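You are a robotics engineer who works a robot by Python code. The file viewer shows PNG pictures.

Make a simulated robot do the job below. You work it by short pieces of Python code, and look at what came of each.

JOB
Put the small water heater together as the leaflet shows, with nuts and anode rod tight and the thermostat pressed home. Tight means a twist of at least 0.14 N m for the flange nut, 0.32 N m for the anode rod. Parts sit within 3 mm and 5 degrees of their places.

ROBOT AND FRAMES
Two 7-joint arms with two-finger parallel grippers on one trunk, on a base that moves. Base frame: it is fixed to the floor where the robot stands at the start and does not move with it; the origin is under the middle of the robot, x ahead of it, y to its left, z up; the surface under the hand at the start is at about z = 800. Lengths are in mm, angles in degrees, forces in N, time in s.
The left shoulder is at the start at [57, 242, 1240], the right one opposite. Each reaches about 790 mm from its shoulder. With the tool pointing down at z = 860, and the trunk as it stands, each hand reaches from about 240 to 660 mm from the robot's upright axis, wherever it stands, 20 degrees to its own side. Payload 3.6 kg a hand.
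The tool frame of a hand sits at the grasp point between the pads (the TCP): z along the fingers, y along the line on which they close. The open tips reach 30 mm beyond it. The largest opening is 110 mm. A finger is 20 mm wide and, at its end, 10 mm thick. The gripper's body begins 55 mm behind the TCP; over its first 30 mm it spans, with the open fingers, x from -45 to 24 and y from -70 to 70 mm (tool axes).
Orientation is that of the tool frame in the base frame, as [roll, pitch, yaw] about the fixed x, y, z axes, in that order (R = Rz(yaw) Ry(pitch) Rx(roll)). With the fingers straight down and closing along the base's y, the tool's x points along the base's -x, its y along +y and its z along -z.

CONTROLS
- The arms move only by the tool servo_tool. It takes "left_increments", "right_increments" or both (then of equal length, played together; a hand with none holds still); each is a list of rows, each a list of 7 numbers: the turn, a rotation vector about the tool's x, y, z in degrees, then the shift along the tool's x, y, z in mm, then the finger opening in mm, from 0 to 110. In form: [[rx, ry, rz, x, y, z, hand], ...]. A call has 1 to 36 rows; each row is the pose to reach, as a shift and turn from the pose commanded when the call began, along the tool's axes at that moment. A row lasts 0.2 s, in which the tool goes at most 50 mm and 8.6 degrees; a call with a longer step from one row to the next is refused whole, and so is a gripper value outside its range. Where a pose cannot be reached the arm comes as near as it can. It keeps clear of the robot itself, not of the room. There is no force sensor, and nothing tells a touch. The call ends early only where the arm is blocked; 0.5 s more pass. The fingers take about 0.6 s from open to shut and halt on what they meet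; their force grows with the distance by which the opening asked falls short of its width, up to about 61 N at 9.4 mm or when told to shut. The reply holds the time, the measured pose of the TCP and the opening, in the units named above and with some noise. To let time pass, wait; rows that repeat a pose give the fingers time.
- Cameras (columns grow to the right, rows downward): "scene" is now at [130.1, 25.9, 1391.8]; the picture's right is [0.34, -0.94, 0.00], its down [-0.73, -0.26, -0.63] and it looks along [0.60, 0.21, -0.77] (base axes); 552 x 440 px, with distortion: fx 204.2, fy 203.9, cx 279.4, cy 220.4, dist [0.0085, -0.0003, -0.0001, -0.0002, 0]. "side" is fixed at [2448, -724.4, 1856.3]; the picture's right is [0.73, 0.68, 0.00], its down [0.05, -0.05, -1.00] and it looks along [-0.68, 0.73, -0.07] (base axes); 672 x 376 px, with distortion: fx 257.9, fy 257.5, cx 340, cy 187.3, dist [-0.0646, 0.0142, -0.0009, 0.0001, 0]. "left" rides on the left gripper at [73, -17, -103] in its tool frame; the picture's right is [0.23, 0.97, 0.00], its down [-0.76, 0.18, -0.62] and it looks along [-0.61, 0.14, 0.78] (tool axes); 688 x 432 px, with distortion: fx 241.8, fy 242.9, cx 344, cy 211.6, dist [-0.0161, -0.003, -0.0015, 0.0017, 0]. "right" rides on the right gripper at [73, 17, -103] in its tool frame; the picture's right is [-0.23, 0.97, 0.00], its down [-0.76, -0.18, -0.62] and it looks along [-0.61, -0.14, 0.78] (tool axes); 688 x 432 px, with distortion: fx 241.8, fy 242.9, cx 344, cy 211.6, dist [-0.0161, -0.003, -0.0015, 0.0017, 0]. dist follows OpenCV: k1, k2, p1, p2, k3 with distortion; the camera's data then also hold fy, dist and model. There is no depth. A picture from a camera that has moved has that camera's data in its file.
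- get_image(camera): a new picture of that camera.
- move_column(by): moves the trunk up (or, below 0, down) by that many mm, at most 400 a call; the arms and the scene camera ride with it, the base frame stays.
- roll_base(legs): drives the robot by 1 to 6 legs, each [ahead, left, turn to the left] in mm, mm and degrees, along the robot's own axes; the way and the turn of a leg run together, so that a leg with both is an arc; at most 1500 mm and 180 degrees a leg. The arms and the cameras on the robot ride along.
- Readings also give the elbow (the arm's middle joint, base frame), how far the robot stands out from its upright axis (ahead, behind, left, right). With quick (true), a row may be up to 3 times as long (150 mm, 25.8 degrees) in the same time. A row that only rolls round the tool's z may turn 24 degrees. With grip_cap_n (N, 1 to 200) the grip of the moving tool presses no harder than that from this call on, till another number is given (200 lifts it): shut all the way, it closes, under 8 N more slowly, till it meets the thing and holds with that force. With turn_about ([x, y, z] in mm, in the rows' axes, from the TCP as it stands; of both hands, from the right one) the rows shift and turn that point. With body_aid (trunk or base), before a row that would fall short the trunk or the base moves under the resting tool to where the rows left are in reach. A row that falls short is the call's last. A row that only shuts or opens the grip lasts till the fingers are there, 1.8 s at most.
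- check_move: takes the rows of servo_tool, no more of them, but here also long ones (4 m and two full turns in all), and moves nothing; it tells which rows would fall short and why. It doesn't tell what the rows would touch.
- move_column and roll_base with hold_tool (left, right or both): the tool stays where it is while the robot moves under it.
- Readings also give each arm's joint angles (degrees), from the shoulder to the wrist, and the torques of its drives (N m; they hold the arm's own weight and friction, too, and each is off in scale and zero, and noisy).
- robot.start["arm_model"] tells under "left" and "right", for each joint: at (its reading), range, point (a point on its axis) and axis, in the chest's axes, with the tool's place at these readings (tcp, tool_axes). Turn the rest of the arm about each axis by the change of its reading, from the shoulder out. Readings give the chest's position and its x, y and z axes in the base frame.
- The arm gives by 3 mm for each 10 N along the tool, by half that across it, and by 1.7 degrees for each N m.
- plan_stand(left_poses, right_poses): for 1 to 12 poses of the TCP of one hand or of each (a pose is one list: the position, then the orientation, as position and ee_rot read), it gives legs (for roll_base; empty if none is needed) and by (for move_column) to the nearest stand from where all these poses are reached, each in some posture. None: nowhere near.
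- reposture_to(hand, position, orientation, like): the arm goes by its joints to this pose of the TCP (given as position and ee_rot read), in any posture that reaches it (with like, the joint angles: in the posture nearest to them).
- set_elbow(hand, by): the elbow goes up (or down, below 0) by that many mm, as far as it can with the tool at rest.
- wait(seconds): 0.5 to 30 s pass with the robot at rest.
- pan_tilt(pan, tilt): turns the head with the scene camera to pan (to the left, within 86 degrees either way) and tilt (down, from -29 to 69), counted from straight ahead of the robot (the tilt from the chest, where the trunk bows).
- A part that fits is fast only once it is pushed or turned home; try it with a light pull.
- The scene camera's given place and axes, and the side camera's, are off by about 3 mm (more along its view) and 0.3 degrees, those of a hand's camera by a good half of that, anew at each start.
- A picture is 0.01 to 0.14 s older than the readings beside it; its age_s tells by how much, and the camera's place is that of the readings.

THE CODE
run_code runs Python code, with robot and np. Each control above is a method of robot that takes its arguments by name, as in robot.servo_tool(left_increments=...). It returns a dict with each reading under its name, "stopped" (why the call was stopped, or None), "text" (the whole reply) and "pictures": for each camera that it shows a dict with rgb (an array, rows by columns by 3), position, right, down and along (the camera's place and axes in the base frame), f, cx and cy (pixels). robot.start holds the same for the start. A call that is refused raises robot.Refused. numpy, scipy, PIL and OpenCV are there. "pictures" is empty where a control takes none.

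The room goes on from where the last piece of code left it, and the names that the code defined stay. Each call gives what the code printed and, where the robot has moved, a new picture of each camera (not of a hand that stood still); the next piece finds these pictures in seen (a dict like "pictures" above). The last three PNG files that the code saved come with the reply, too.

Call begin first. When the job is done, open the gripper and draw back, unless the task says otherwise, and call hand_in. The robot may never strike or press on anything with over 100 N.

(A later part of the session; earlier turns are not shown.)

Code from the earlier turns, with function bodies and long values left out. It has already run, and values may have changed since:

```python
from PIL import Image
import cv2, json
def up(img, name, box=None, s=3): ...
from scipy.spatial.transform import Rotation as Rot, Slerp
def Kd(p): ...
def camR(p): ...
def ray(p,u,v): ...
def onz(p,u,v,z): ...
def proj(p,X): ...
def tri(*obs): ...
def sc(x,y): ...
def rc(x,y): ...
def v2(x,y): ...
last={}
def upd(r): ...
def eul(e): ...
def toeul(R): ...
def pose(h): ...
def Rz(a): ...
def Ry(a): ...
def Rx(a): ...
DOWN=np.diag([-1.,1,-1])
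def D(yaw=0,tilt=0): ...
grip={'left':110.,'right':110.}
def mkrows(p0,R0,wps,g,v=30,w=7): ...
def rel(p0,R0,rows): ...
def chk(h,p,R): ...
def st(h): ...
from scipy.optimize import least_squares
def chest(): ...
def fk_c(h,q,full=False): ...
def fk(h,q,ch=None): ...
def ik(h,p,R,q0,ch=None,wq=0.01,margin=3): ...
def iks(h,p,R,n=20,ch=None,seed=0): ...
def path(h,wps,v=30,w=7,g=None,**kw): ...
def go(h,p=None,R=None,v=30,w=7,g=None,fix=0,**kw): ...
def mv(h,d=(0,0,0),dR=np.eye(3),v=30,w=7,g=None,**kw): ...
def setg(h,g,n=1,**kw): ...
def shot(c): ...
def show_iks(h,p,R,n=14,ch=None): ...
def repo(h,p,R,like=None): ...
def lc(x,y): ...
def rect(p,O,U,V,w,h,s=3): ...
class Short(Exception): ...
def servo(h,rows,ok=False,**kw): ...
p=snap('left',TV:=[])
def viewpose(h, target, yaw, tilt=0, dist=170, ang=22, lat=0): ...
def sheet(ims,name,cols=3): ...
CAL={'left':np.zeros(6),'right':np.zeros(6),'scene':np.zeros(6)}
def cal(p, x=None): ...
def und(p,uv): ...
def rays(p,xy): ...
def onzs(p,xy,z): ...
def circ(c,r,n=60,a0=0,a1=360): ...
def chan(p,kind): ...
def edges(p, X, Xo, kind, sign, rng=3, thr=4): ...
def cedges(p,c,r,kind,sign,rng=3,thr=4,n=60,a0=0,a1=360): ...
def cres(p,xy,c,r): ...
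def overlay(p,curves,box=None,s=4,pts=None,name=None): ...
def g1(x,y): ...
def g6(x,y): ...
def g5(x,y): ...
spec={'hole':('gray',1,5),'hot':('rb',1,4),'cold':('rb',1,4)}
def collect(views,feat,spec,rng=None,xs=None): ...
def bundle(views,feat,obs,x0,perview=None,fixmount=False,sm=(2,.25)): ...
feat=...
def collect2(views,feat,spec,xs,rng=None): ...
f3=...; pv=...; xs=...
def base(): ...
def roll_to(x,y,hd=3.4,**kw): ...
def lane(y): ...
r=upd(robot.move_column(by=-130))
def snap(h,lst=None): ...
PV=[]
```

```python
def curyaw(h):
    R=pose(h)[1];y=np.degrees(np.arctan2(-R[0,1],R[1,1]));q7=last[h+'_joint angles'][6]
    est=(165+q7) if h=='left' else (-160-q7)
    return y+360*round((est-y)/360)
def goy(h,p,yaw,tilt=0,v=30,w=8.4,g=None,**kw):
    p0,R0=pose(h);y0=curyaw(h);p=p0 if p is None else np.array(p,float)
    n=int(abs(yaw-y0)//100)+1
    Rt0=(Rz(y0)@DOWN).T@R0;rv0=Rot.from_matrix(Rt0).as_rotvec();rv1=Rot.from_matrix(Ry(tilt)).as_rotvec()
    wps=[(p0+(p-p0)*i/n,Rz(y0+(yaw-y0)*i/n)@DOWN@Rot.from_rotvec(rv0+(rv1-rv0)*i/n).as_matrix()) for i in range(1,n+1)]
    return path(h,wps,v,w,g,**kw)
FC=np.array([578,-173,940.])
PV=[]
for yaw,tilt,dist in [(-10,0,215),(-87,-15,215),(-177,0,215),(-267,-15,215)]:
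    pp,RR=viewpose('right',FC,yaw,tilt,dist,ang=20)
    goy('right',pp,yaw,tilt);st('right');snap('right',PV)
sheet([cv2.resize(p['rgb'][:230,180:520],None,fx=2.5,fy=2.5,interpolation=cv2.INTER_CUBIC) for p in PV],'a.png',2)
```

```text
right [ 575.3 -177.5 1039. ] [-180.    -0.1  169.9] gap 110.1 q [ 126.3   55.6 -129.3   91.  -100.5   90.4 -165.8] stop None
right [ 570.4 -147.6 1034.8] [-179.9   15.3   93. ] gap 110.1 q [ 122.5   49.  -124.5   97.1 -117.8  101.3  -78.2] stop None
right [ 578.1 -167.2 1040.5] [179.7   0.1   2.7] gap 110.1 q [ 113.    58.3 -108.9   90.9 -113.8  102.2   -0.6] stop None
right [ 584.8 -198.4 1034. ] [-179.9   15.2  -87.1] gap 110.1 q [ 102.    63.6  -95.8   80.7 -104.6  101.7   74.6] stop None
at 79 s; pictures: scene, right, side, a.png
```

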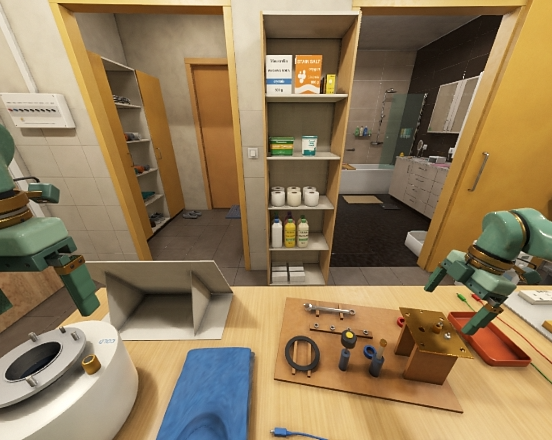

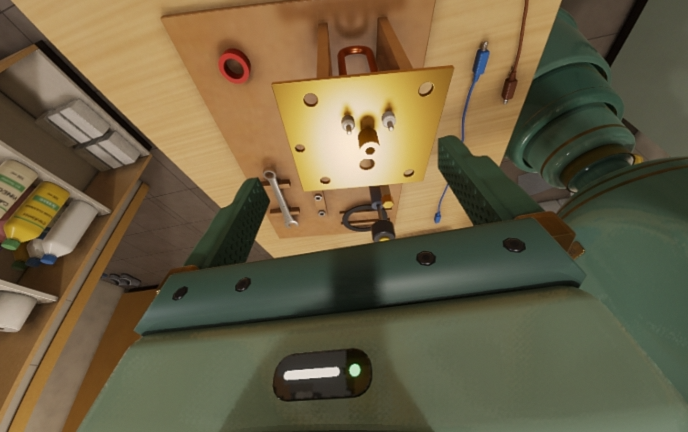

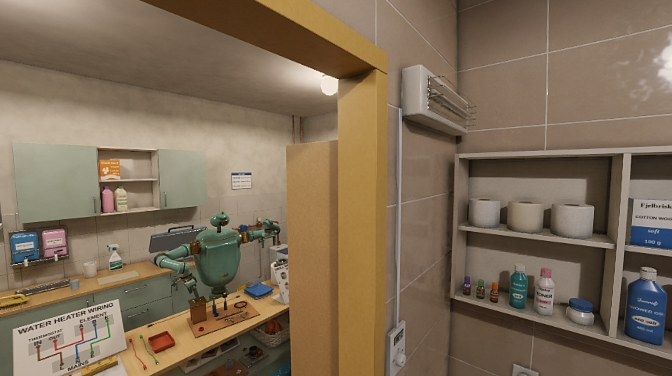

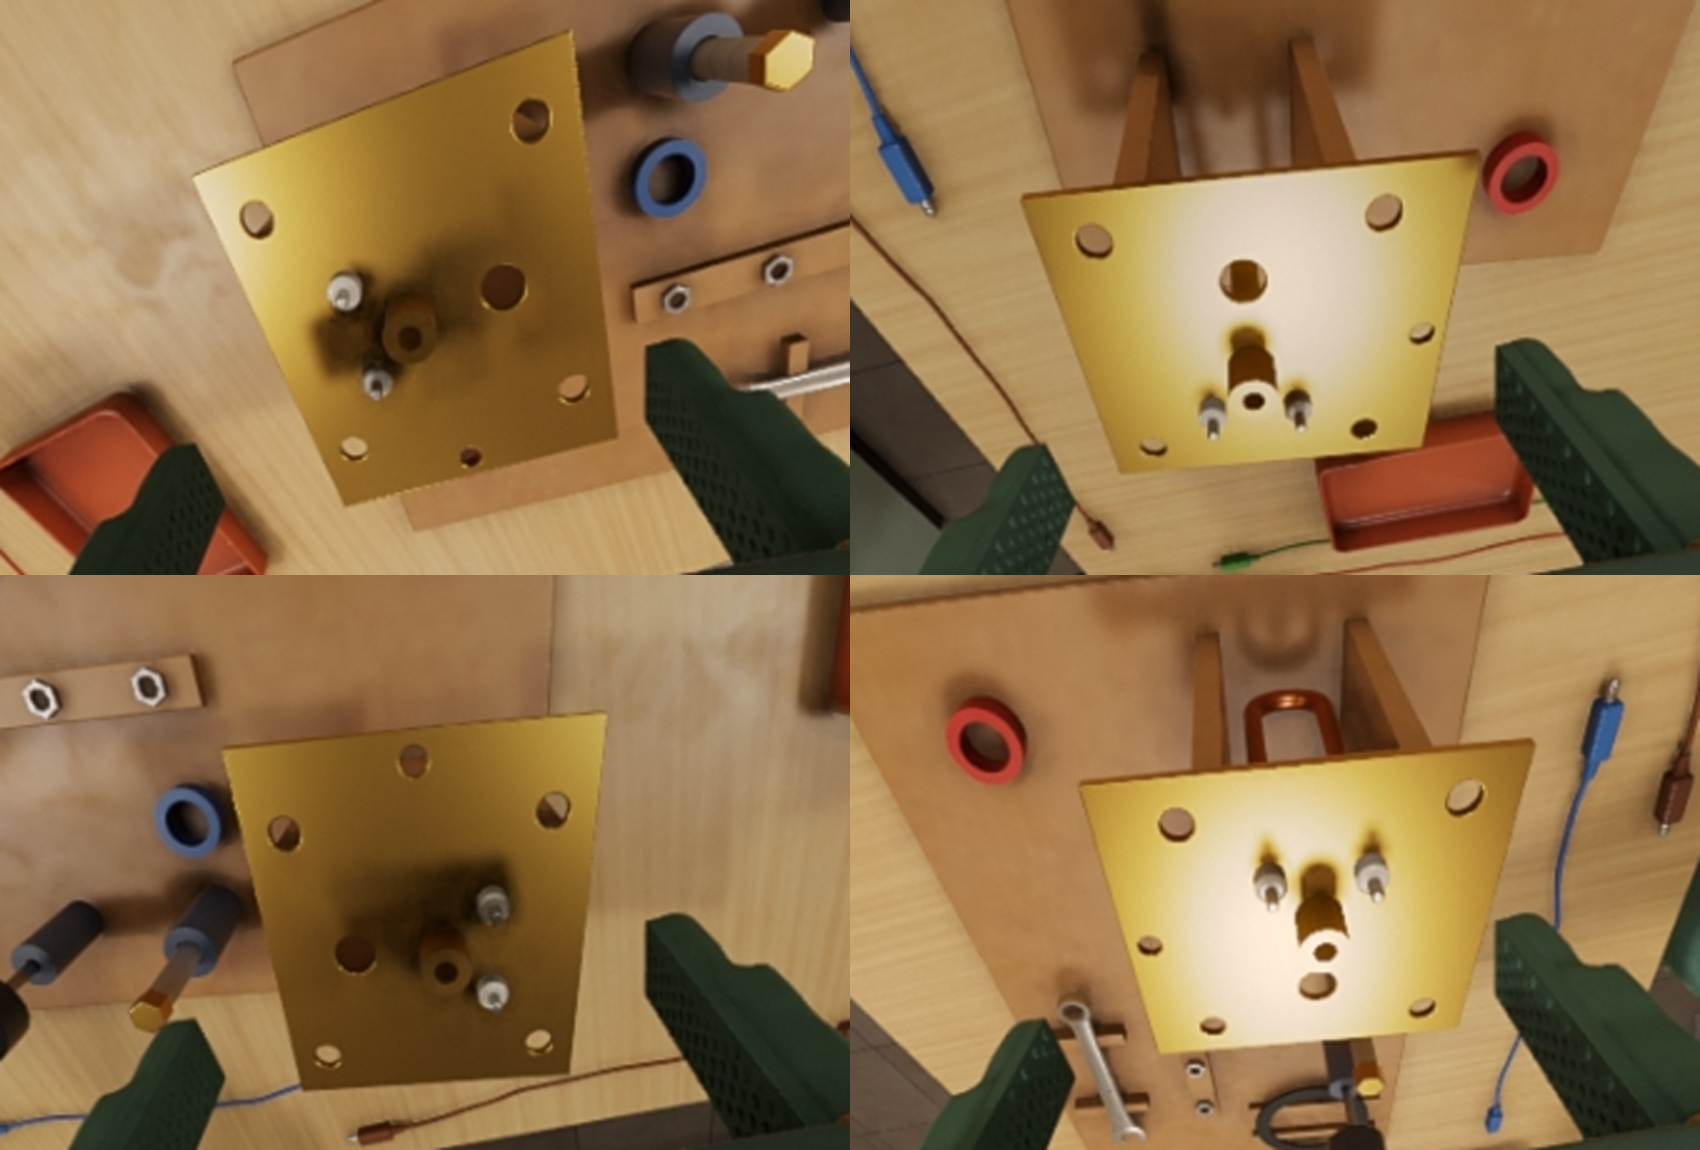

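```python
def pbundle(views,pts,sv=(0.8,0.12),spx=0.4):
    # pts: name -> {view index:(u,v)}; per-view pose noise is solved too
    ks=list(pts);X0=[tri(*[(cal(views[i]),*uv) for i,uv in pts[k].items()])[0] for k in ks]
    def un(x): return x[:3*len(ks)].reshape(-1,3),x[3*len(ks):].reshape(-1,6)
    def res(x):
        X,pv=un(x);qs=[cal(p,CAL[p['cam']]+pv[i]) for i,p in enumerate(views)]
        o=[(proj(qs[i],X[j])-uv)/spx for j,k in enumerate(ks) for i,uv in pts[k].items()]
        return np.concatenate(o+[(pv[:,:3]/sv[0]).ravel(),(pv[:,3:]/sv[1]).ravel()])
    s=least_squares(res,np.r_[np.ravel(X0),np.zeros(6*len(views))],loss='soft_l1');X,pv=un(s.x)
    qs=[cal(p,CAL[p['cam']]+pv[i]) for i,p in enumerate(views)]
    for j,k in enumerate(ks): print(k,X[j],'res',[round(float(np.linalg.norm(proj(qs[i],X[j])-uv)),1) for i,uv in pts[k].items()])
    return dict(zip(ks,X)),qs
CAL['left']=np.zeros(6)
def sh(x,y):
    i=int(x//850)+2*int(y//575);return i,(180+(x%850+.5)/2.5-.5,(y%575+.5)/2.5-.5)
def mk(*l): return dict(sh(*a) for a in l)
pts={'c_nr':mk((193,178),(1120,472),(570,1073),(1534,742)),'c_nl':mk((572,30),(1022,197),(303,1089),(1457,1026)),
'c_fl':mk((616,436),(1479,153),(223,748),(1161,1053)),'c_fr':mk((345,506),(1423,446),(606,712),(1080,786)),
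'h_nr':mk((257,219),(1154,446),(539,1041),(1465,797)),'h_nl':mk((531,120),(1094,241),(328,1056),(1422,1007)),
'h_fl':mk((573,388),(1384,212),(284,833),(1213,1025)),'h_fr':mk((354,448),(1364,428),(553,810),(1177,825)),
'key':mk((471,457),(1422,333),(414,761),(1150,945)),'anode':mk((503,287),(1243,281),(356,954),(1317,985)),
'boss':mk((409,338),(1253,401),(446,972),(1325,951)),'t_n':mk((342,301),(1214,436),(494,1007),(1377,895)),'t_f':mk((378,395),(1301,427),(497,917),(1273,905)),
'blue':mk((671,177),(188,821)),'red':mk((1523,176),(986,744)),'anode_top':mk((787,62),(148,1014),(1373,1084)),
'nut1':mk((677,299),(149,685)),'nut2':mk((779,270),(41,698))}
FP,PVq=pbundle(PV,pts)
QV=[]
for yaw,tilt,tg,dist in [(-267,0,[600,20,830],290),(-177,0,[640,20,830],280),(-87,0,[620,20,830],290),(-20,0,[620,60,830],290)]:
    pp,RR=viewpose('right',tg,yaw,tilt,dist,ang=18);print(pp)
    pp[2]=max(pp[2],1010)
    goy('right',pp,yaw,tilt);st('right');snap('right',QV)
sheet([cv2.resize(p['rgb'][:230,180:520],None,fx=2.5,fy=2.5,interpolation=cv2.INTER_CUBIC) for p in QV],'a.png',2)
```

```text
c_nr [ 507.67 -216.68  952.33] res [0.6, 0.9, 0.3, 0.1]
c_nl [ 518.17 -112.44  951.8 ] res [0.2, 0.3, 0.3, 0.2]
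c_fl [ 635.3  -124.74  952.13] res [0.6, 0.2, 0.3, 0.5]
c_fr [ 624.87 -228.71  952.29] res [0.1, 0.7, 0.1, 0.2]
h_nr [ 524.07 -205.68  952.36] res [0.2, 0.2, 0.1, 0.1]
h_nl [ 532.16 -126.86  952.49] res [0.1, 0.1, 0.2, 0.2]
h_fl [ 611.09 -134.87  952.23] res [0.2, 0.1, 0.2, 0.2]
h_fr [ 602.92 -213.71  952.6 ] res [0.2, 0.1, 0.2, 0.1]
key [ 622.8  -176.05  952.54] res [0.2, 0.1, 0.2, 0.1]
anode [ 569.98 -146.73  952.54] res [0.2, 0.1, 0.2, 0.5]
boss [ 566.88 -176.34  970.56] res [0.2, 0.3, 0.2, 0.3]
t_n [ 550.61 -190.34  967.77] res [0.3, 0.5, 0.7, 0.5]
t_f [ 580.31 -193.45  967.77] res [0.8, 0.3, 0.2, 0.2]
blue [596.95 -57.28 820.05] res [0.0, 0.0]
red [ 699.34 -198.65  820.96] res [0.1, 0.1]
anode_top [549.84 -53.63 929.16] res [0.1, 0.3, 1.1]
nut1 [653.37 -64.1  824.46] res [0.1, 0.1]
nut2 [658.21 -14.98 825.39] res [0.1, 0.1]
[ 605.96    3.67 1002.81]
right [ 606.1    2.9 1010.9] [-179.5   -0.2  -87.2] gap 110.1 q [ 101.    35.3  -98.5   85.  -118.   101.3  108. ] stop None
[653.24  25.8  993.3 ]
right [ 652.1   24.6 1010.5] [179.8   0.3   3.1] gap 110.1 q [ 104.2   24.3 -106.2   66.9 -108.1   97.    11.2] stop None
[ 614.04   36.33 1002.81]
right [ 615.8   37.6 1008.7] [180.   -0.1  93.2] gap 110.1 q [ 108.4   27.5 -110.8   79.9 -104.2   91.5  -68.3] stop None
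[ 602.64   60.89 1002.81]
right [ 601.9   60.5 1011.3] [-179.9    0.   160.1] gap 110.1 q [ 110.6   25.1 -113.5   82.5 -101.2   89.  -130.6] stop None
at 91 s; pictures: scene, right, side, a.png
```

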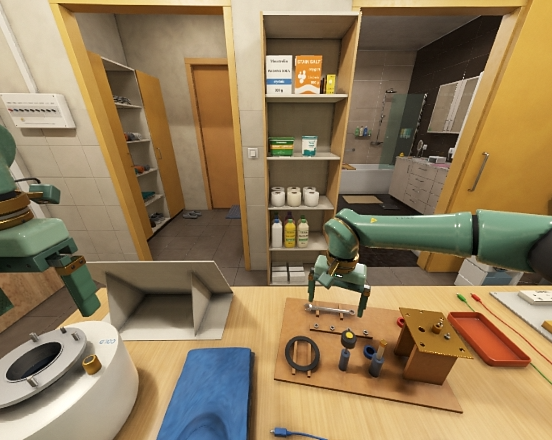

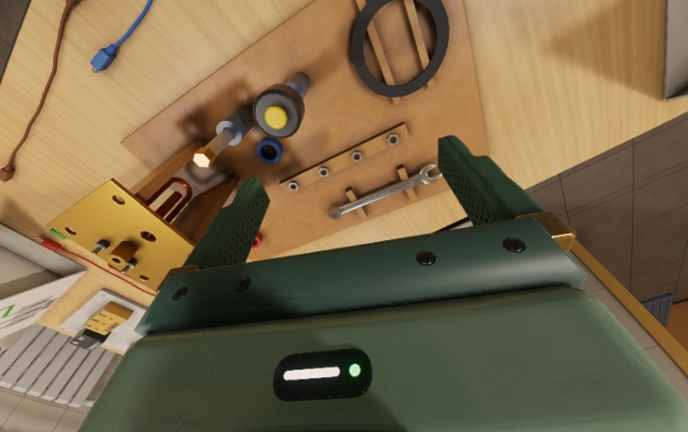

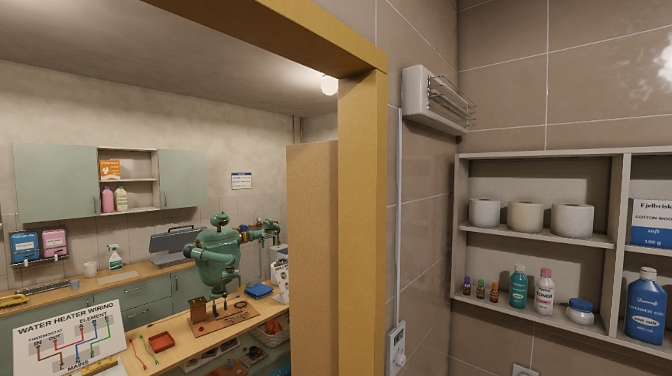

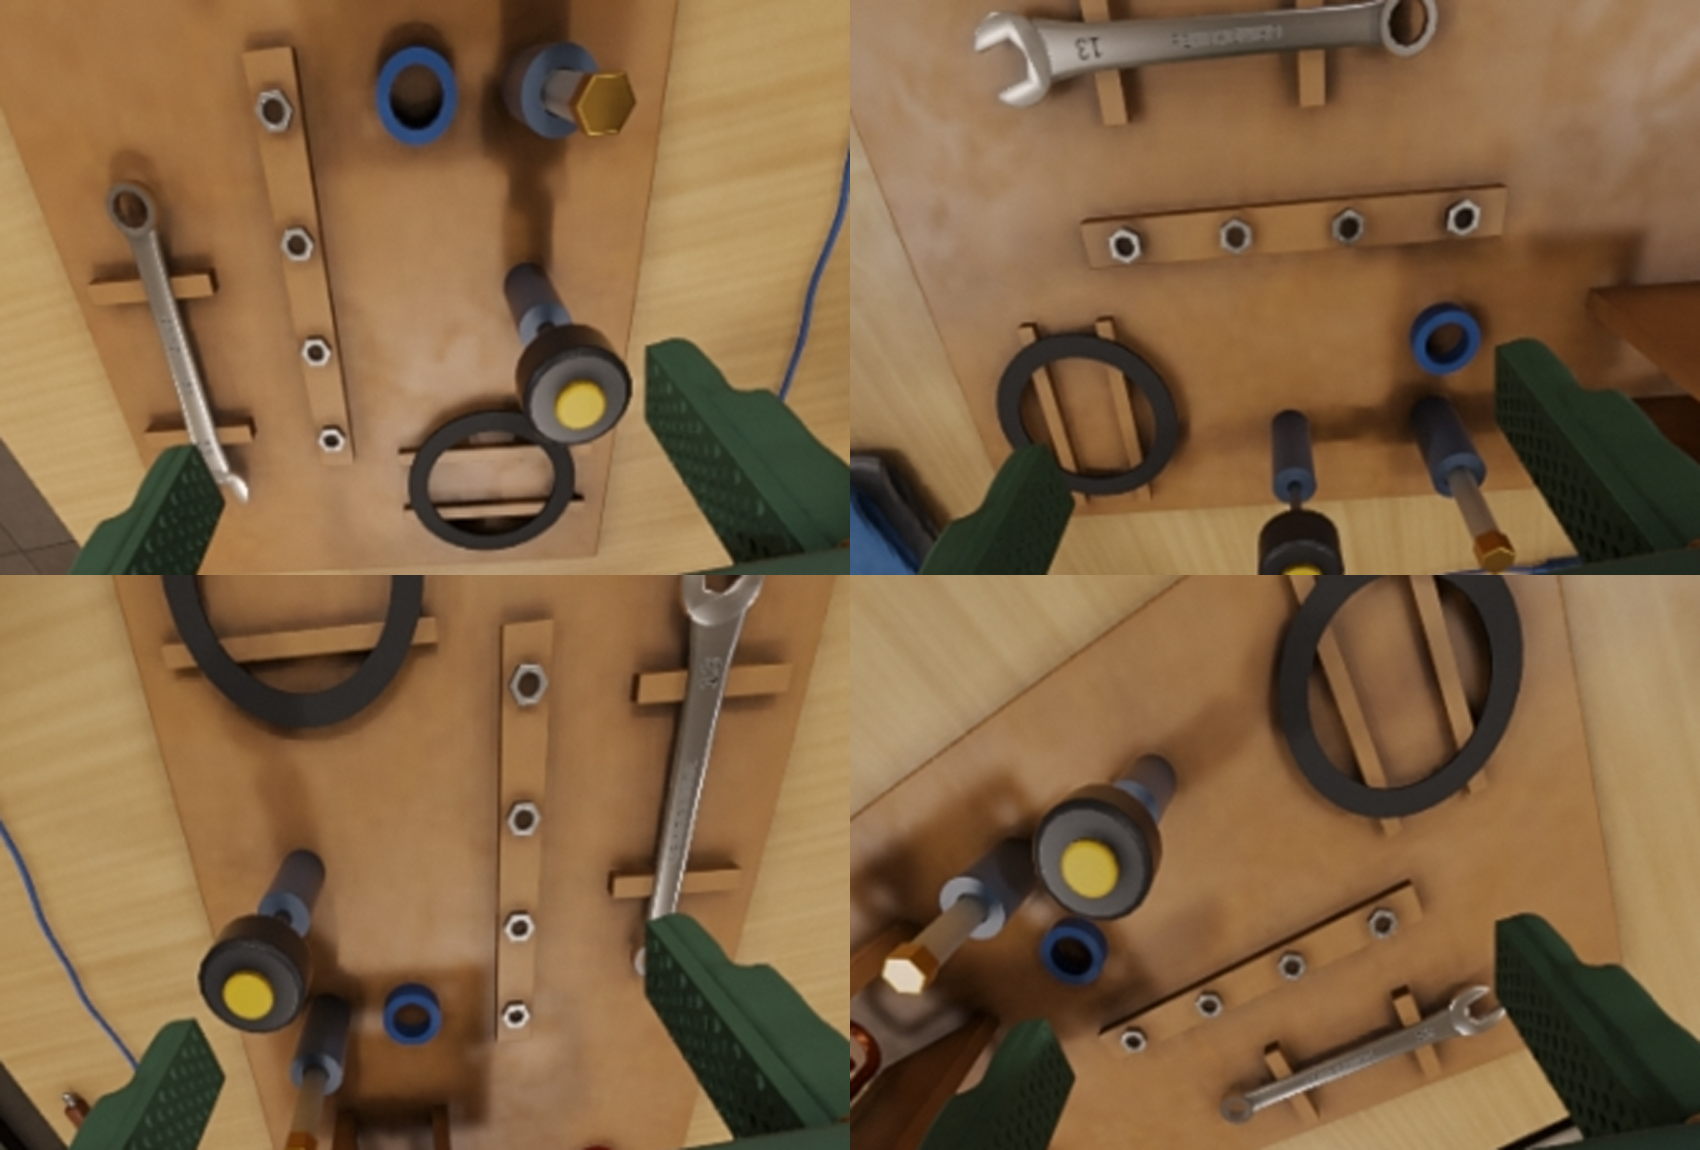

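```python
pts={'nut1':mk((274,110),(1464,218),(516,1016),(1134,1040)),'nut2':mk((297,244),(1348,227),(519,927),(1209,1005)),
'nut3':mk((316,352),(1236,236),(523,818),(1292,965)),'nut4':mk((331,440),(1125,245),(528,683),(1383,923)),
'blue':mk((416,95),(1445,343),(412,1022),(1074,957)),'thermo':mk((580,405),(248,997),(1089,869)),'anode_top':mk((605,102),(1494,555),(903,975)),
'anode_hold':mk((558,88),(1460,471),(316,1071),(972,909)),'th_hold':mk((1295,486),(284,915),(545,327)),
'rail1':mk((413,457),(1029,335),(436,631),(1476,786)),'strip_a':mk((243,53),(1505,187),(1110,1059)),'strip_b':mk((1083,224),(552,619),(1422,917)),
'board':mk((597,555),(1591,1051))}
pts.pop('board');pts.pop('rail1')
QP,QVq=pbundle(QV,pts)
for i,q in enumerate(QVq): print(i,[onz(q,*sh(*a)[1],z) for a,z in [[((492,484),822),((597,555),805)],[((1088,420),822)],[((305,728),822),((305,693),822)],[((1400,690),822)]][i]])
```

```text
nut1 [652.27 -62.2  826.61] res [0.1, 0.4, 0.2, 0.6]
nut2 [657.34 -12.96 826.59] res [0.1, 0.1, 0.1, 0.1]
nut3 [662.34  36.24 826.22] res [0.2, 0.2, 0.1, 0.2]
nut4 [667.49  85.28 826.61] res [0.2, 0.2, 0.3, 0.2]
blue [596.46 -56.46 825.53] res [0.4, 0.9, 0.4, 1.4]
thermo [557.34  26.95 937.06] res [0.1, 0.5, 0.4]
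anode_top [549.07 -51.94 929.7 ] res [0.1, 1.0, 0.5]
anode_hold [549.53 -52.5  868.33] res [0.1, 0.5, 0.9, 0.3]
th_hold [557.18  26.87 868.73] res [1.2, 0.6, 0.1]
strip_a [659.69 -81.77 819.9 ] res [0.1, 0.2, 3.1]
strip_b [678.27 103.03 819.87] res [0.4, 0.4, 0.2]
0 [array([584.24, 132.29, 822.  ]), array([519.64, 213.32, 805.  ])]
1 [array([585.64, 133.74, 822.  ])]
2 [array([576.59,  85.53, 822.  ]), array([579.92,  97.19, 822.  ])]
3 [array([585.93, 133.7 , 822.  ])]
at 91 s; pictures: none, as the robot has not moved
```

```python
CMD={};CN={}
def anchor(h): CMD[h]=pose(h);CN[h]=1
anchor('left');anchor('right')
def fuse(h):
    p,R=CMD[h];pm,Rm=pose(h);k=1/(min(CN[h],7)+1);CN[h]+=1
    e=pm-p;er=Rot.from_matrix(Rm@R.T).as_rotvec()
    if np.linalg.norm(e)>4.5 or np.degrees(np.linalg.norm(er))>1.5: print('large tracking error',e,np.degrees(er))
    CMD[h]=(p+k*e,Rot.from_rotvec(k*er).as_matrix()@R)
def path(h,wps,v=30,w=7,g=None,free=True,hold=0,**kw):
    p0,R0=CMD[h]
    rows=mkrows(p0,R0,wps,grip[h] if g is None else g,v,w);rows+=[rows[-1]]*hold
    while rows:
        ch,rows=rows[:36],rows[36:]
        try: r=servo(h,rel(p0,R0,ch),**kw)
        except Short:
            anchor(h);raise
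        if r['stopped'] or 'short' in r['text']: anchor(h);return r
        p0,R0=ch[-1][0],ch[-1][1];CMD[h]=(p0,R0)
    if free: fuse(h)
    return r
def go(h,p=None,R=None,**kw):
    p0,R0=CMD[h];return path(h,[(p0 if p is None else np.array(p,float),R0 if R is None else R)],**kw)
def mv(h,d=(0,0,0),dR=np.eye(3),**kw):
    p0,R0=CMD[h];return go(h,p0+np.array(d,float),dR@R0,**kw)
def goy(h,p,yaw,tilt=0,w=8.4,**kw):
    p0,R0=CMD[h];y0=curyaw(h);p=p0 if p is None else np.array(p,float)
    n=int(abs(yaw-y0)//100)+1
    Rt0=(Rz(y0)@DOWN).T@R0;rv0=Rot.from_matrix(Rt0).as_rotvec();rv1=Rot.from_matrix(Ry(tilt)).as_rotvec()
    wps=[(p0+(p-p0)*i/n,Rz(y0+(yaw-y0)*i/n)@DOWN@Rot.from_rotvec(rv0+(rv1-rv0)*i/n).as_matrix()) for i in range(1,n+1)]
    return path(h,wps,w=w,**kw)
def err(h):
    p,R=CMD[h];pm,Rm=pose(h);return pm-p,np.degrees(Rot.from_matrix(Rm@R.T).as_rotvec())
_snap=snap
def snap(h,lst=None):
    p=_snap(h,lst)
    if h in CMD: p['cmd']=CMD[h]
    return p
mv('right',(0,0,30))
goy('right',[567,-172,1030],-177)
for i in range(3): go('right',[567,-172,1030+(i%2)*5],D(-177))
EV=[]
for d in [(0,0,0),(.5,0,0),(.5,0,0),(0,.5,0),(0,.5,0),(0,0,-1),(0,0,-1),(-10,0,0),(10,0,0),(0,20,0),(0,-20,0),(0,0,40),(0,0,-40)]:
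    mv('right',d,free=False);p=snap('right',EV);t,R=CMD['right']
    print(d,*err('right'),R.T@(p['position']-t)-[73,17,-103],p['chest'][0])
```

```text
(0, 0, 0) [-0.95  0.08 -1.43] [-0.16 -0.17 -0.25] [-2.08  0.25 -0.82] [  94.4  177.4 1219.6]
(0.5, 0, 0) [-0.15  0.48 -0.93] [-0.16 -0.17 -0.25] [-2.08  0.15 -0.32] [  94.4  177.4 1219.6]
(0.5, 0, 0) [-0.05 -0.52 -0.53] [-0.16 -0.17 -0.25] [-1.89  0.46 -0.42] [  94.4  177.4 1219.6]
(0, 0.5, 0) [ 0.55  0.88 -1.63] [-0.16 -0.17 -0.25] [-1.82 -0.94  0.28] [  94.4  177.4 1219.6]
(0, 0.5, 0) [-0.05  0.28 -1.13] [-0.16 -0.17 -0.25] [-1.4   0.58 -0.21] [  94.3  177.4 1219.6]
(0, 0, -1) [-0.05  0.28 -0.13] [-0.16 -0.17 -0.25] [-1.4   0.58 -1.11] [  94.3  177.4 1219.6]
(0, 0, -1) [1.25 0.58 0.67] [-0.16 -0.17 -0.25] [ 0.12  0.26 -1.21] [  94.4  177.4 1219.6]
(-10, 0, 0) [-2.05 -0.12  1.67] [-0.16 -0.17 -0.25] [-1.77 -0.04 -0.62] [  94.4  177.4 1219.6]
(10, 0, 0) [-0.65 -0.12 -0.63] [-0.16 -0.17 -0.25] [-1.94 -0.45 -1.02] [  94.4  177.4 1219.6]
(0, 20, 0) [-1.65  1.08  0.17] [ 0.24 -0.05 -0.05] [-2.49  0.33 -0.32] [  94.4  177.4 1219.6]
(0, -20, 0) [-1.45  0.18 -0.13] [ 0.24 -0.05 -0.05] [-3.24 -0.51 -1.12] [  94.4  177.4 1219.6]
(0, 0, 40) [-1.35 -0.52 -0.13] [ 0.24 -0.05 -0.05] [-2.82  1.01 -1.72] [  94.4  177.4 1219.6]
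(0, 0, -40) [-1.25 -0.42  0.47] [ 0.24 -0.05 -0.05] [-2.67  2.02 -0.51] [  93.5  176.8 1221.5]
at 112 s; pictures: scene, right, side
```

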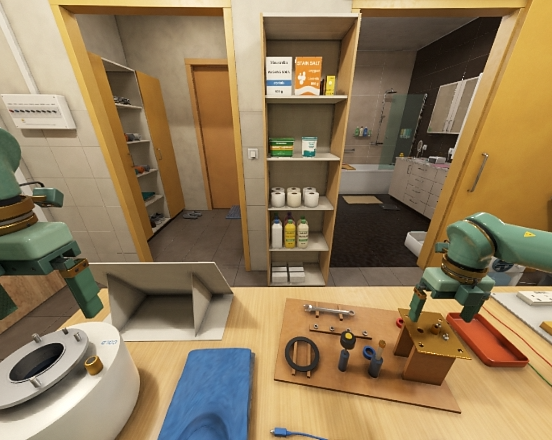

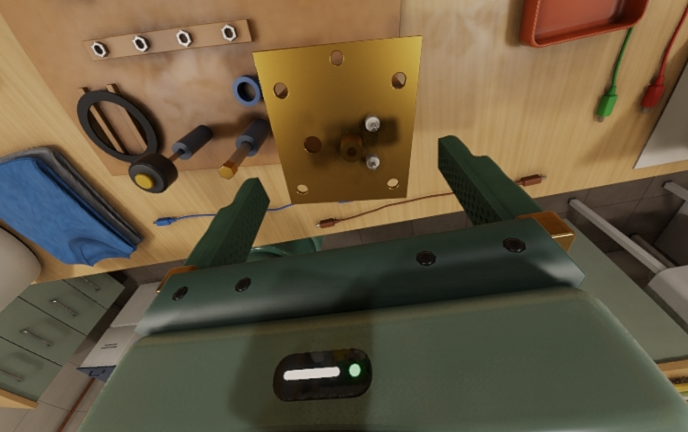

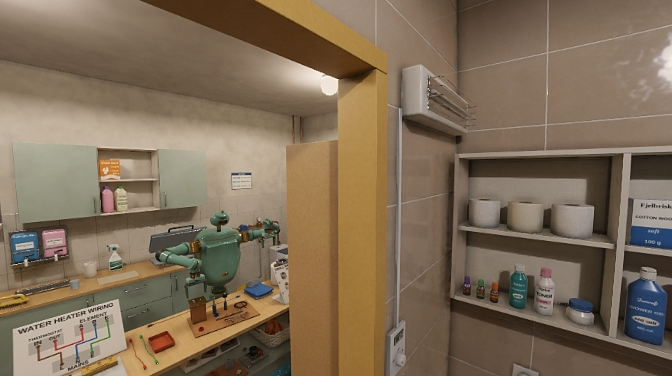

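```python
def proj_fast(p,X):
    K,d=Kd(p);Xc=(np.atleast_2d(X)-p['position'])@camR(p).T
    x=Xc[:,0]/Xc[:,2];y=Xc[:,1]/Xc[:,2];r2=x*x+y*y;k=1+d[0]*r2+d[1]*r2*r2
    uv=np.c_[K[0,0]*(x*k+2*d[2]*x*y+d[3]*(r2+2*x*x))+K[0,2],K[1,1]*(y*k+d[2]*(r2+2*y*y)+2*d[3]*x*y)+K[1,2]]
    return uv if len(uv)>1 else uv[0]
proj=proj_fast
# track by image alignment: features on the flange between successive pictures
def track(p0,p1,uv,guess,win=9):
    g0=cv2.cvtColor(p0['rgb'],cv2.COLOR_RGB2GRAY);g1=cv2.cvtColor(p1['rgb'],cv2.COLOR_RGB2GRAY)
    n,s,e=cv2.calcOpticalFlowPyrLK(g0,g1,np.float32(uv).reshape(-1,1,2),np.float32(guess).reshape(-1,1,2),winSize=(win*2+1,)*2,maxLevel=0,flags=cv2.OPTFLOW_USE_INITIAL_FLOW,criteria=(3,50,0.001))
    return n[:,0]
names=['h_nr','h_nl','h_fl','h_fr','key','anode','t_n','t_f']
X=np.array([FP[k] for k in names]+[QP[k] for k in('nut1','nut2','nut3','nut4','blue','thermo')])
q0=cal(EV[0]);uv0=proj(q0,X)
for p in EV[:11]:
    uv=track(EV[0],p,uv0,proj(cal(p),X))
    s=least_squares(lambda x:(proj(cal(EV[0],x),X)-uv).ravel(),np.zeros(6),loss='soft_l1',f_scale=.2);q=cal(EV[0],s.x)
    d=q['position']-q0['position'];dr=Rot.from_matrix(camR(q).T@camR(q0)).as_rotvec()
    dt=d+np.cross(dr,EV[0]['cmd'][0]+[0,0,-30]-q0['position'])
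    print('cmd',p['cmd'][0]-EV[0]['cmd'][0],'true tip',dt,'rot',np.degrees(dr),'res %.2f'%np.median(np.abs(s.fun)))
```

```text
cmd [0. 0. 0.] true tip [-0. -0. -0.] rot [ 0. -0. -0.] res 0.00
cmd [0.5 0.  0. ] true tip [ 0.56  0.03 -0.43] rot [-0.01 -0.    0.02] res 0.03
cmd [1. 0. 0.] true tip [1.   0.09 0.12] rot [-0.02 -0.02  0.02] res 0.04
cmd [1.  0.5 0. ] true tip [ 1.47  1.05 -0.34] rot [-0.02 -0.01  0.03] res 0.07
cmd [1. 1. 0.] true tip [0.87 1.01 0.09] rot [-0.01 -0.04  0.01] res 0.06
cmd [ 1.  1. -1.] true tip [0.96 1.01 0.12] rot [-0.   -0.02  0.03] res 0.07
cmd [ 1.  1. -2.] true tip [ 1.4   1.07 -1.33] rot [-0.01 -0.02  0.02] res 0.05
cmd [-9.  1. -2.] true tip [-8.75  1.48 -0.43] rot [-0.02  0.26  0.09] res 0.10
cmd [ 1.  1. -2.] true tip [ 0.9   1.69 -1.57] rot [-0.02 -0.01  0.05] res 0.06
cmd [ 1. 21. -2.] true tip [-0.3  21.12 -1.51] rot [0.39 0.08 0.13] res 0.15
cmd [ 1.  1. -2.] true tip [-0.2   1.99 -1.54] rot [0.37 0.09 0.06] res 0.03
at 112 s; pictures: none, as the robot has not moved
```

```python
def setg(h,g,n=1,**kw):
    return servo(h,[[0,0,0,0,0,0,float(g)]]*n,**kw)
goy('right',[500,300,1030],-177)
goy('right',[640,290,900],-177)
st('right')
GV=[]
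for g in (110,70,30,13,0):
    setg('right',g);p=snap('right',GV);p['gap']=last['right_finger_gap'];print(p['gap'])
def toolcam(p,h,x=None):
    # the camera in the tool frame
    s=-1 if h=='left' else 1
    q=dict(p);q.pop('caled',None);q['position']=np.array([73,17*s,-103.]);q['along']=NOM[h][2];q['right']=NOM[h][0];q['down']=NOM[h][1];q['cam']=h
    return cal(q,x)
NOM={}
for h,V in(('left',TV),('right',PV+QV+EV+GV)):
    M=np.mean([camR(p)@p['tcp'][1] for p in V],0);U_,_,Vt=np.linalg.svd(M);NOM[h]=U_@Vt;print(NOM[h]*100)
    print(np.mean([p['tcp'][1].T@(p['position']-p['tcp'][0]) for p in V],0))
def tipmodel(g):
    out=[]
    for s in(-1,1):
        c=np.array([[10,s*g/2,0],[10,s*g/2,30],[-10,s*g/2,30],[-10,s*g/2,0],[10,s*g/2,30],[10,s*(g/2+10),30]])
        out+=[np.linspace(c[0],c[1],7),np.linspace(c[1],c[2],5),np.linspace(c[2],c[3],7),np.linspace(c[4],c[5],3)]
    return np.vstack(out)
Image.fromarray(np.vstack([overlay(toolcam(p,'right'),[tipmodel(p['gap'])],(210,120,490,220),6) for p in (GV[0],GV[2],GV[4])])).save('a.png')
```

```text
!! None | ['right hand out of reach, approached as far as the arm can: row 6 (row 6: joint 2 at its end (1 is at the shoulder); short by 20.0 mm and 0.0 degrees)']
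right [603.9 291.7 930.9] [-179.8    0.     3. ] gap 110.1 q [  85.4  -24.1  -88.1   18.3 -129.6   98.6   12.8] stop None
Traceback (most recent call last):
  File "code32", line 5, in <module>
    goy('right',[640,290,900],-177)
    ~~~^^^^^^^^^^^^^^^^^^^^^^^^^^^^
  File "code30", line 31, in goy
    return path(h,wps,w=w,**kw)
  File "code30", line 15, in path
    try: r=servo(h,rel(p0,R0,ch),**kw)
           ~~~~~^^^^^^^^^^^^^^^^^^^^^^
  File "code17", line 9, in servo
    if not ok: raise Short(msg)
               ^^^^^^^^^^^^^^^^
Short: None | ['right hand out of reach, approached as far as the arm can: row 6 (row 6: joint 2 at its end (1 is at the shoulder); short by 20.0 mm and 0.0 degrees)']
at 117 s; pictures: scene, right, side
```

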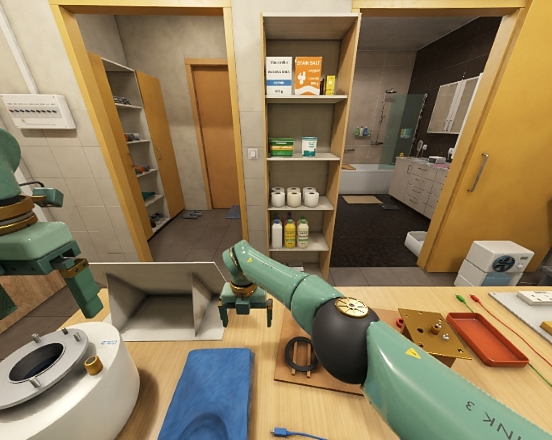

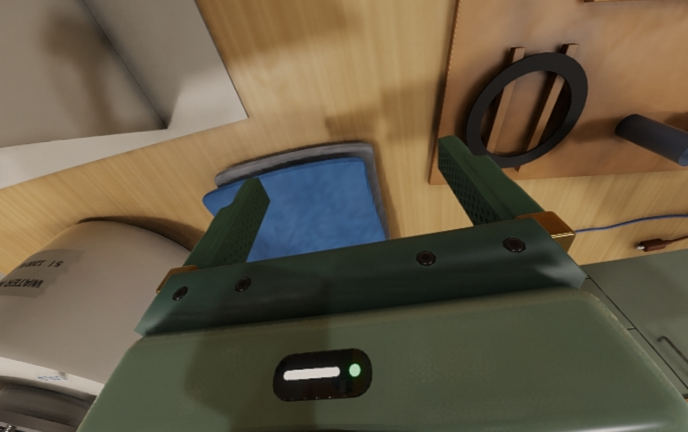

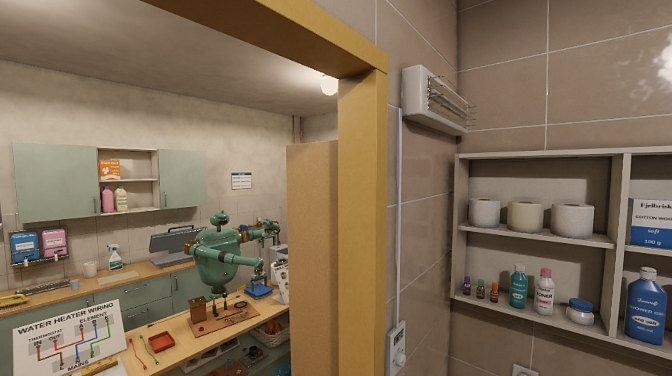

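```python
def path(h,wps,v=30,w=7,g=None,free=True,hold=0,check=True,**kw):
    p0,R0=CMD[h]
    rows=mkrows(p0,R0,wps,grip[h] if g is None else g,v,w);rows+=[rows[-1]]*hold
    while rows:
        ch,rows=rows[:36],rows[36:];rr=rel(p0,R0,ch)
        if check:
            t=robot.check_move(**{h+'_increments':rr})['text']
            if 'short' in t: raise Short('check: '+t)
        try: r=servo(h,rr,**kw)
        except Short:
            anchor(h);raise
        if r['stopped'] or 'short' in r['text']: anchor(h);return r
        p0,R0=ch[-1][0],ch[-1][1];CMD[h]=(p0,R0)
    if free: fuse(h)
    return r
goy('right',[560,230,1010],-177)
goy('right',[480,60,1010],-177)
st('right')
GV=[]
for g in (110,70,30,13,0):
    setg('right',g);p=snap('right',GV);p['gap']=last['right_finger_gap'];print(p['gap'])
def toolcam(p,h,x=None):
    s=-1 if h=='left' else 1
    q=dict(p);q.pop('caled',None);q['position']=np.array([73,17*s,-103.]);q['along']=NOM[h][2];q['right']=NOM[h][0];q['down']=NOM[h][1];q['cam']=h
    return cal(q,x)
NOM={}
for h,V in(('left',TV),('right',PV+QV+EV+GV)):
    M=np.mean([camR(p)@p['tcp'][1] for p in V],0);U_,_,Vt=np.linalg.svd(M);NOM[h]=U_@Vt;print(NOM[h]*100)
    print(np.mean([p['tcp'][1].T@(p['position']-p['tcp'][0]) for p in V],0))
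def tipmodel(g):
    out=[]
    for s in(-1,1):
        c=np.array([[10,s*g/2,0],[10,s*g/2,30],[-10,s*g/2,30],[-10,s*g/2,0],[10,s*g/2,30],[10,s*(g/2+10),30]])
        out+=[np.linspace(c[0],c[1],7),np.linspace(c[1],c[2],5),np.linspace(c[2],c[3],7),np.linspace(c[4],c[5],3)]
    return np.vstack(out)
def bright(p,gam=0.6):
    q=dict(p);q['rgb']=(255*(p['rgb']/255.)**gam).astype('u1');return q
Image.fromarray(np.vstack([overlay(bright(toolcam(p,'right')),[tipmodel(p['gap'])],(210,120,490,220),6) for p in (GV[0],GV[2],GV[4])])).save('a.png')
```

```text
right [ 478.5   59.7 1011.6] [179.9   0.    3. ] gap 110.1 q [  91.9   38.   -87.4  114.3 -129.8  111.2   40.1] stop None
110.1
70.1
30.1
12.8
0.0
[[ 22.73  97.38   0.02]
 [-76.18  17.8  -62.29]
 [-60.67  14.14  78.23]]
[  72.9   -17.22 -102.91]
[[-22.68  97.39   0.03]
 [-76.2  -17.73 -62.28]
 [-60.65 -14.15  78.24]]
[  72.22   17.42 -103.35]
at 126 s; pictures: scene, right, side, a.png
```

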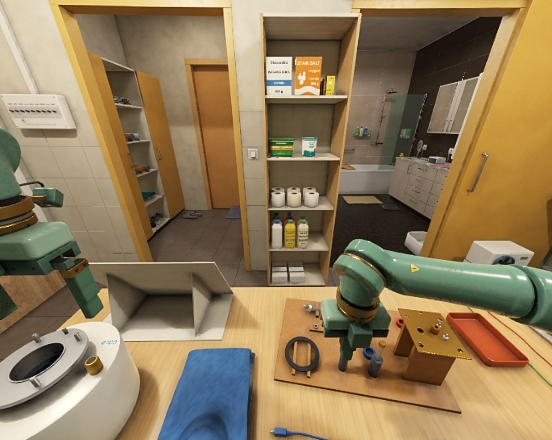

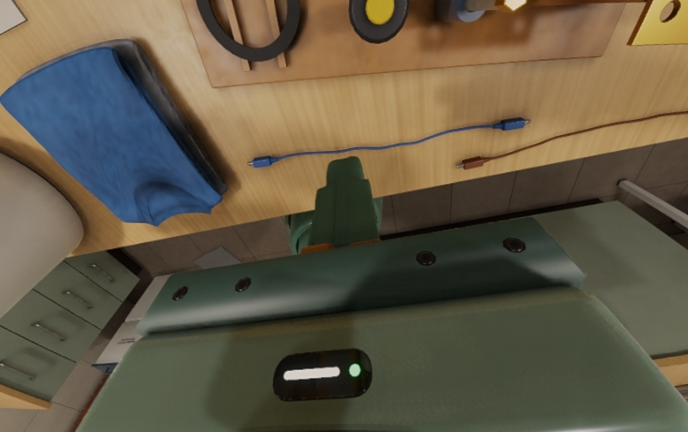

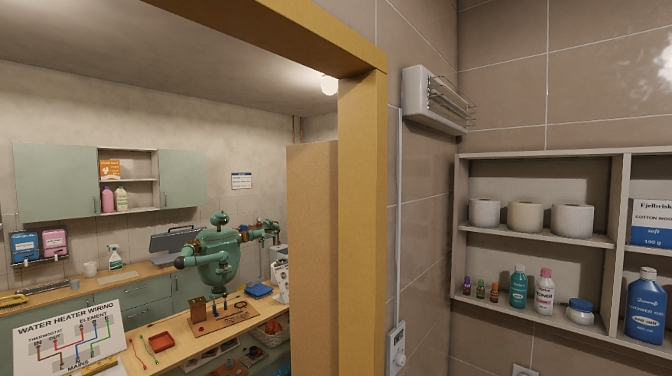

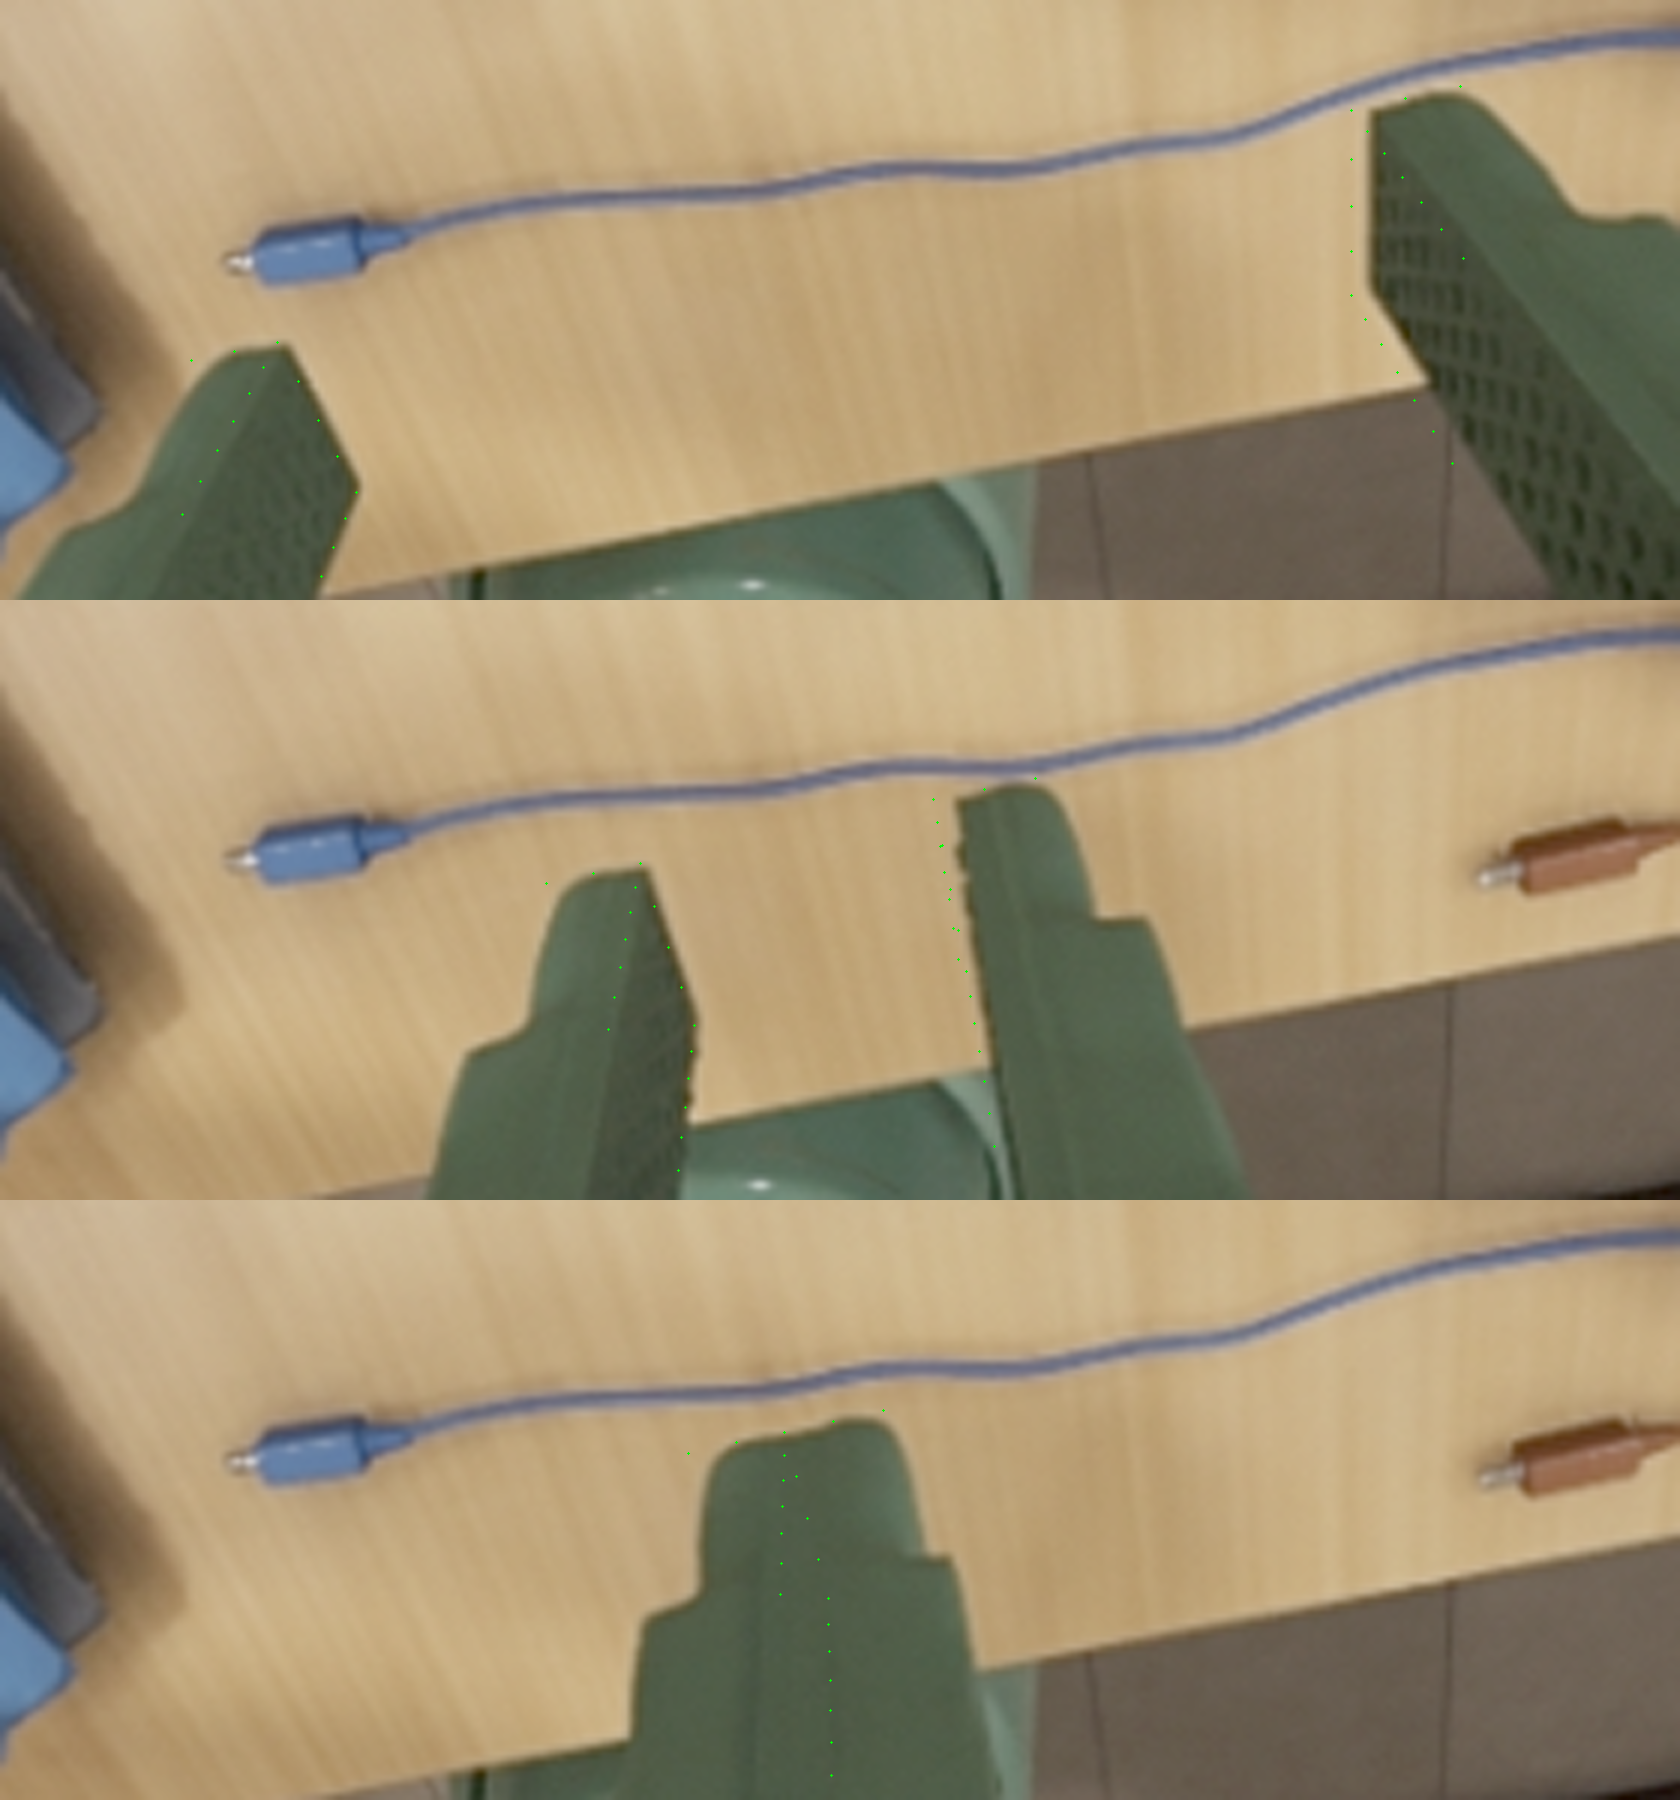

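```python
def gc(x,y): return np.array([210+(x+.5)/6-.5,120+(y+.5)/6-.5])
ob=[(110.1,10,-1,gc(290,345)),(110.1,-10,-1,gc(361,488)),(110.1,10,1,gc(1370,110)),(110.1,-10,1,gc(1370,290)),(30.1,10,-1,gc(648,269)),(30.1,-10,-1,gc(698,419)),(30.1,10,1,gc(956,201))]
def fres(x):
    q=toolcam(GV[0],'right',x[:6])
    return np.concatenate([(proj(q,[sx*x[7],s*(g+x[6])/2,30])-uv)/.3 for g,sx,s,uv in ob]+[x[:3]/2,x[3:6]/.2,[x[6]/1,(x[7]-1)/.05]])
s=least_squares(fres,np.r_[np.zeros(7),1]);print(s.x,s.fun[:14]*.3)
xf=s.x[:6];print(toolcam(GV[0],'right',xf)['position'])
# check against the scale of the flange (80 mm hole pitch) and the nuts (50 mm pitch)
CAL['right']=xf
ptsQ=pts
QP,QVq=pbundle(QV,ptsQ);print([np.linalg.norm(QP[f'nut{i+1}']-QP[f'nut{i}']) for i in(1,2,3)])
```

```text
[-1.22  0.32 -0.88  0.01 -0.06 -0.02  1.63  0.96] [-0.28  0.02  0.2  -0.04  0.13  0.33 -0.1  -0.33  0.01 -0.31  0.16  0.32 -0.12 -0.01]
[  73.56   15.88 -103.89]
nut1 [652.28 -62.28 826.77] res [0.1, 0.4, 0.2, 0.6]
nut2 [657.35 -12.9  826.76] res [0.1, 0.1, 0.1, 0.0]
nut3 [662.36  36.43 826.4 ] res [0.2, 0.2, 0.1, 0.2]
nut4 [667.52  85.59 826.8 ] res [0.3, 0.2, 0.3, 0.1]
blue [596.32 -56.52 825.68] res [0.4, 0.9, 0.4, 1.4]
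thermo [557.14  27.14 937.58] res [0.0, 0.5, 0.4]
anode_top [548.86 -51.98 930.15] res [0.1, 0.9, 0.5]
anode_hold [549.29 -52.55 868.62] res [0.1, 0.5, 1.0, 0.3]
th_hold [556.96  27.04 869.07] res [1.2, 0.5, 0.1]
strip_a [659.73 -81.9  820.03] res [0.1, 0.2, 3.1]
strip_b [678.32 103.38 819.99] res [0.3, 0.4, 0.2]
[np.float64(49.64076615118546), np.float64(49.58007674953261), np.float64(49.439016088439274)]
at 126 s; pictures: none, as the robot has not moved
```

```python
setg('right',50)
r=upd(robot.pan_tilt(pan=-10,tilt=25))
goy('right',[470,100,1130],-187)
ims=[]
def handgrid(p,h,ax):
    t,R=pose(h);U=R[:,ax];V=R[:,2]
    im=rect(bright(p,.8),t-130*U-230*V,U,V,260,280,3).copy()
    for a in range(-120,121,20):
        cv2.line(im,((a+130)*3,0),((a+130)*3,839),(255,0,0) if a==0 else (255,255,0),1);cv2.putText(im,str(a),((a+130)*3+2,835),0,.45,(255,255,255),1)
    for a in range(-220,41,20):
        cv2.line(im,(0,(a+230)*3),(779,(a+230)*3),(255,0,0) if a==0 else (255,255,0),1);cv2.putText(im,str(a),(2,(a+230)*3-2),0,.45,(255,255,255),1)
    return im
p=snap('scene');print(p['position']);ims.append(handgrid(p,'right',1))
goy('right',None,-97);p=snap('scene');ims.append(handgrid(p,'right',0))
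Image.fromarray(np.hstack(ims)).save('a.png')
```

```text
[ 207.6  167.7 1408.5]
at 133 s; pictures: scene, right, side, a.png
```

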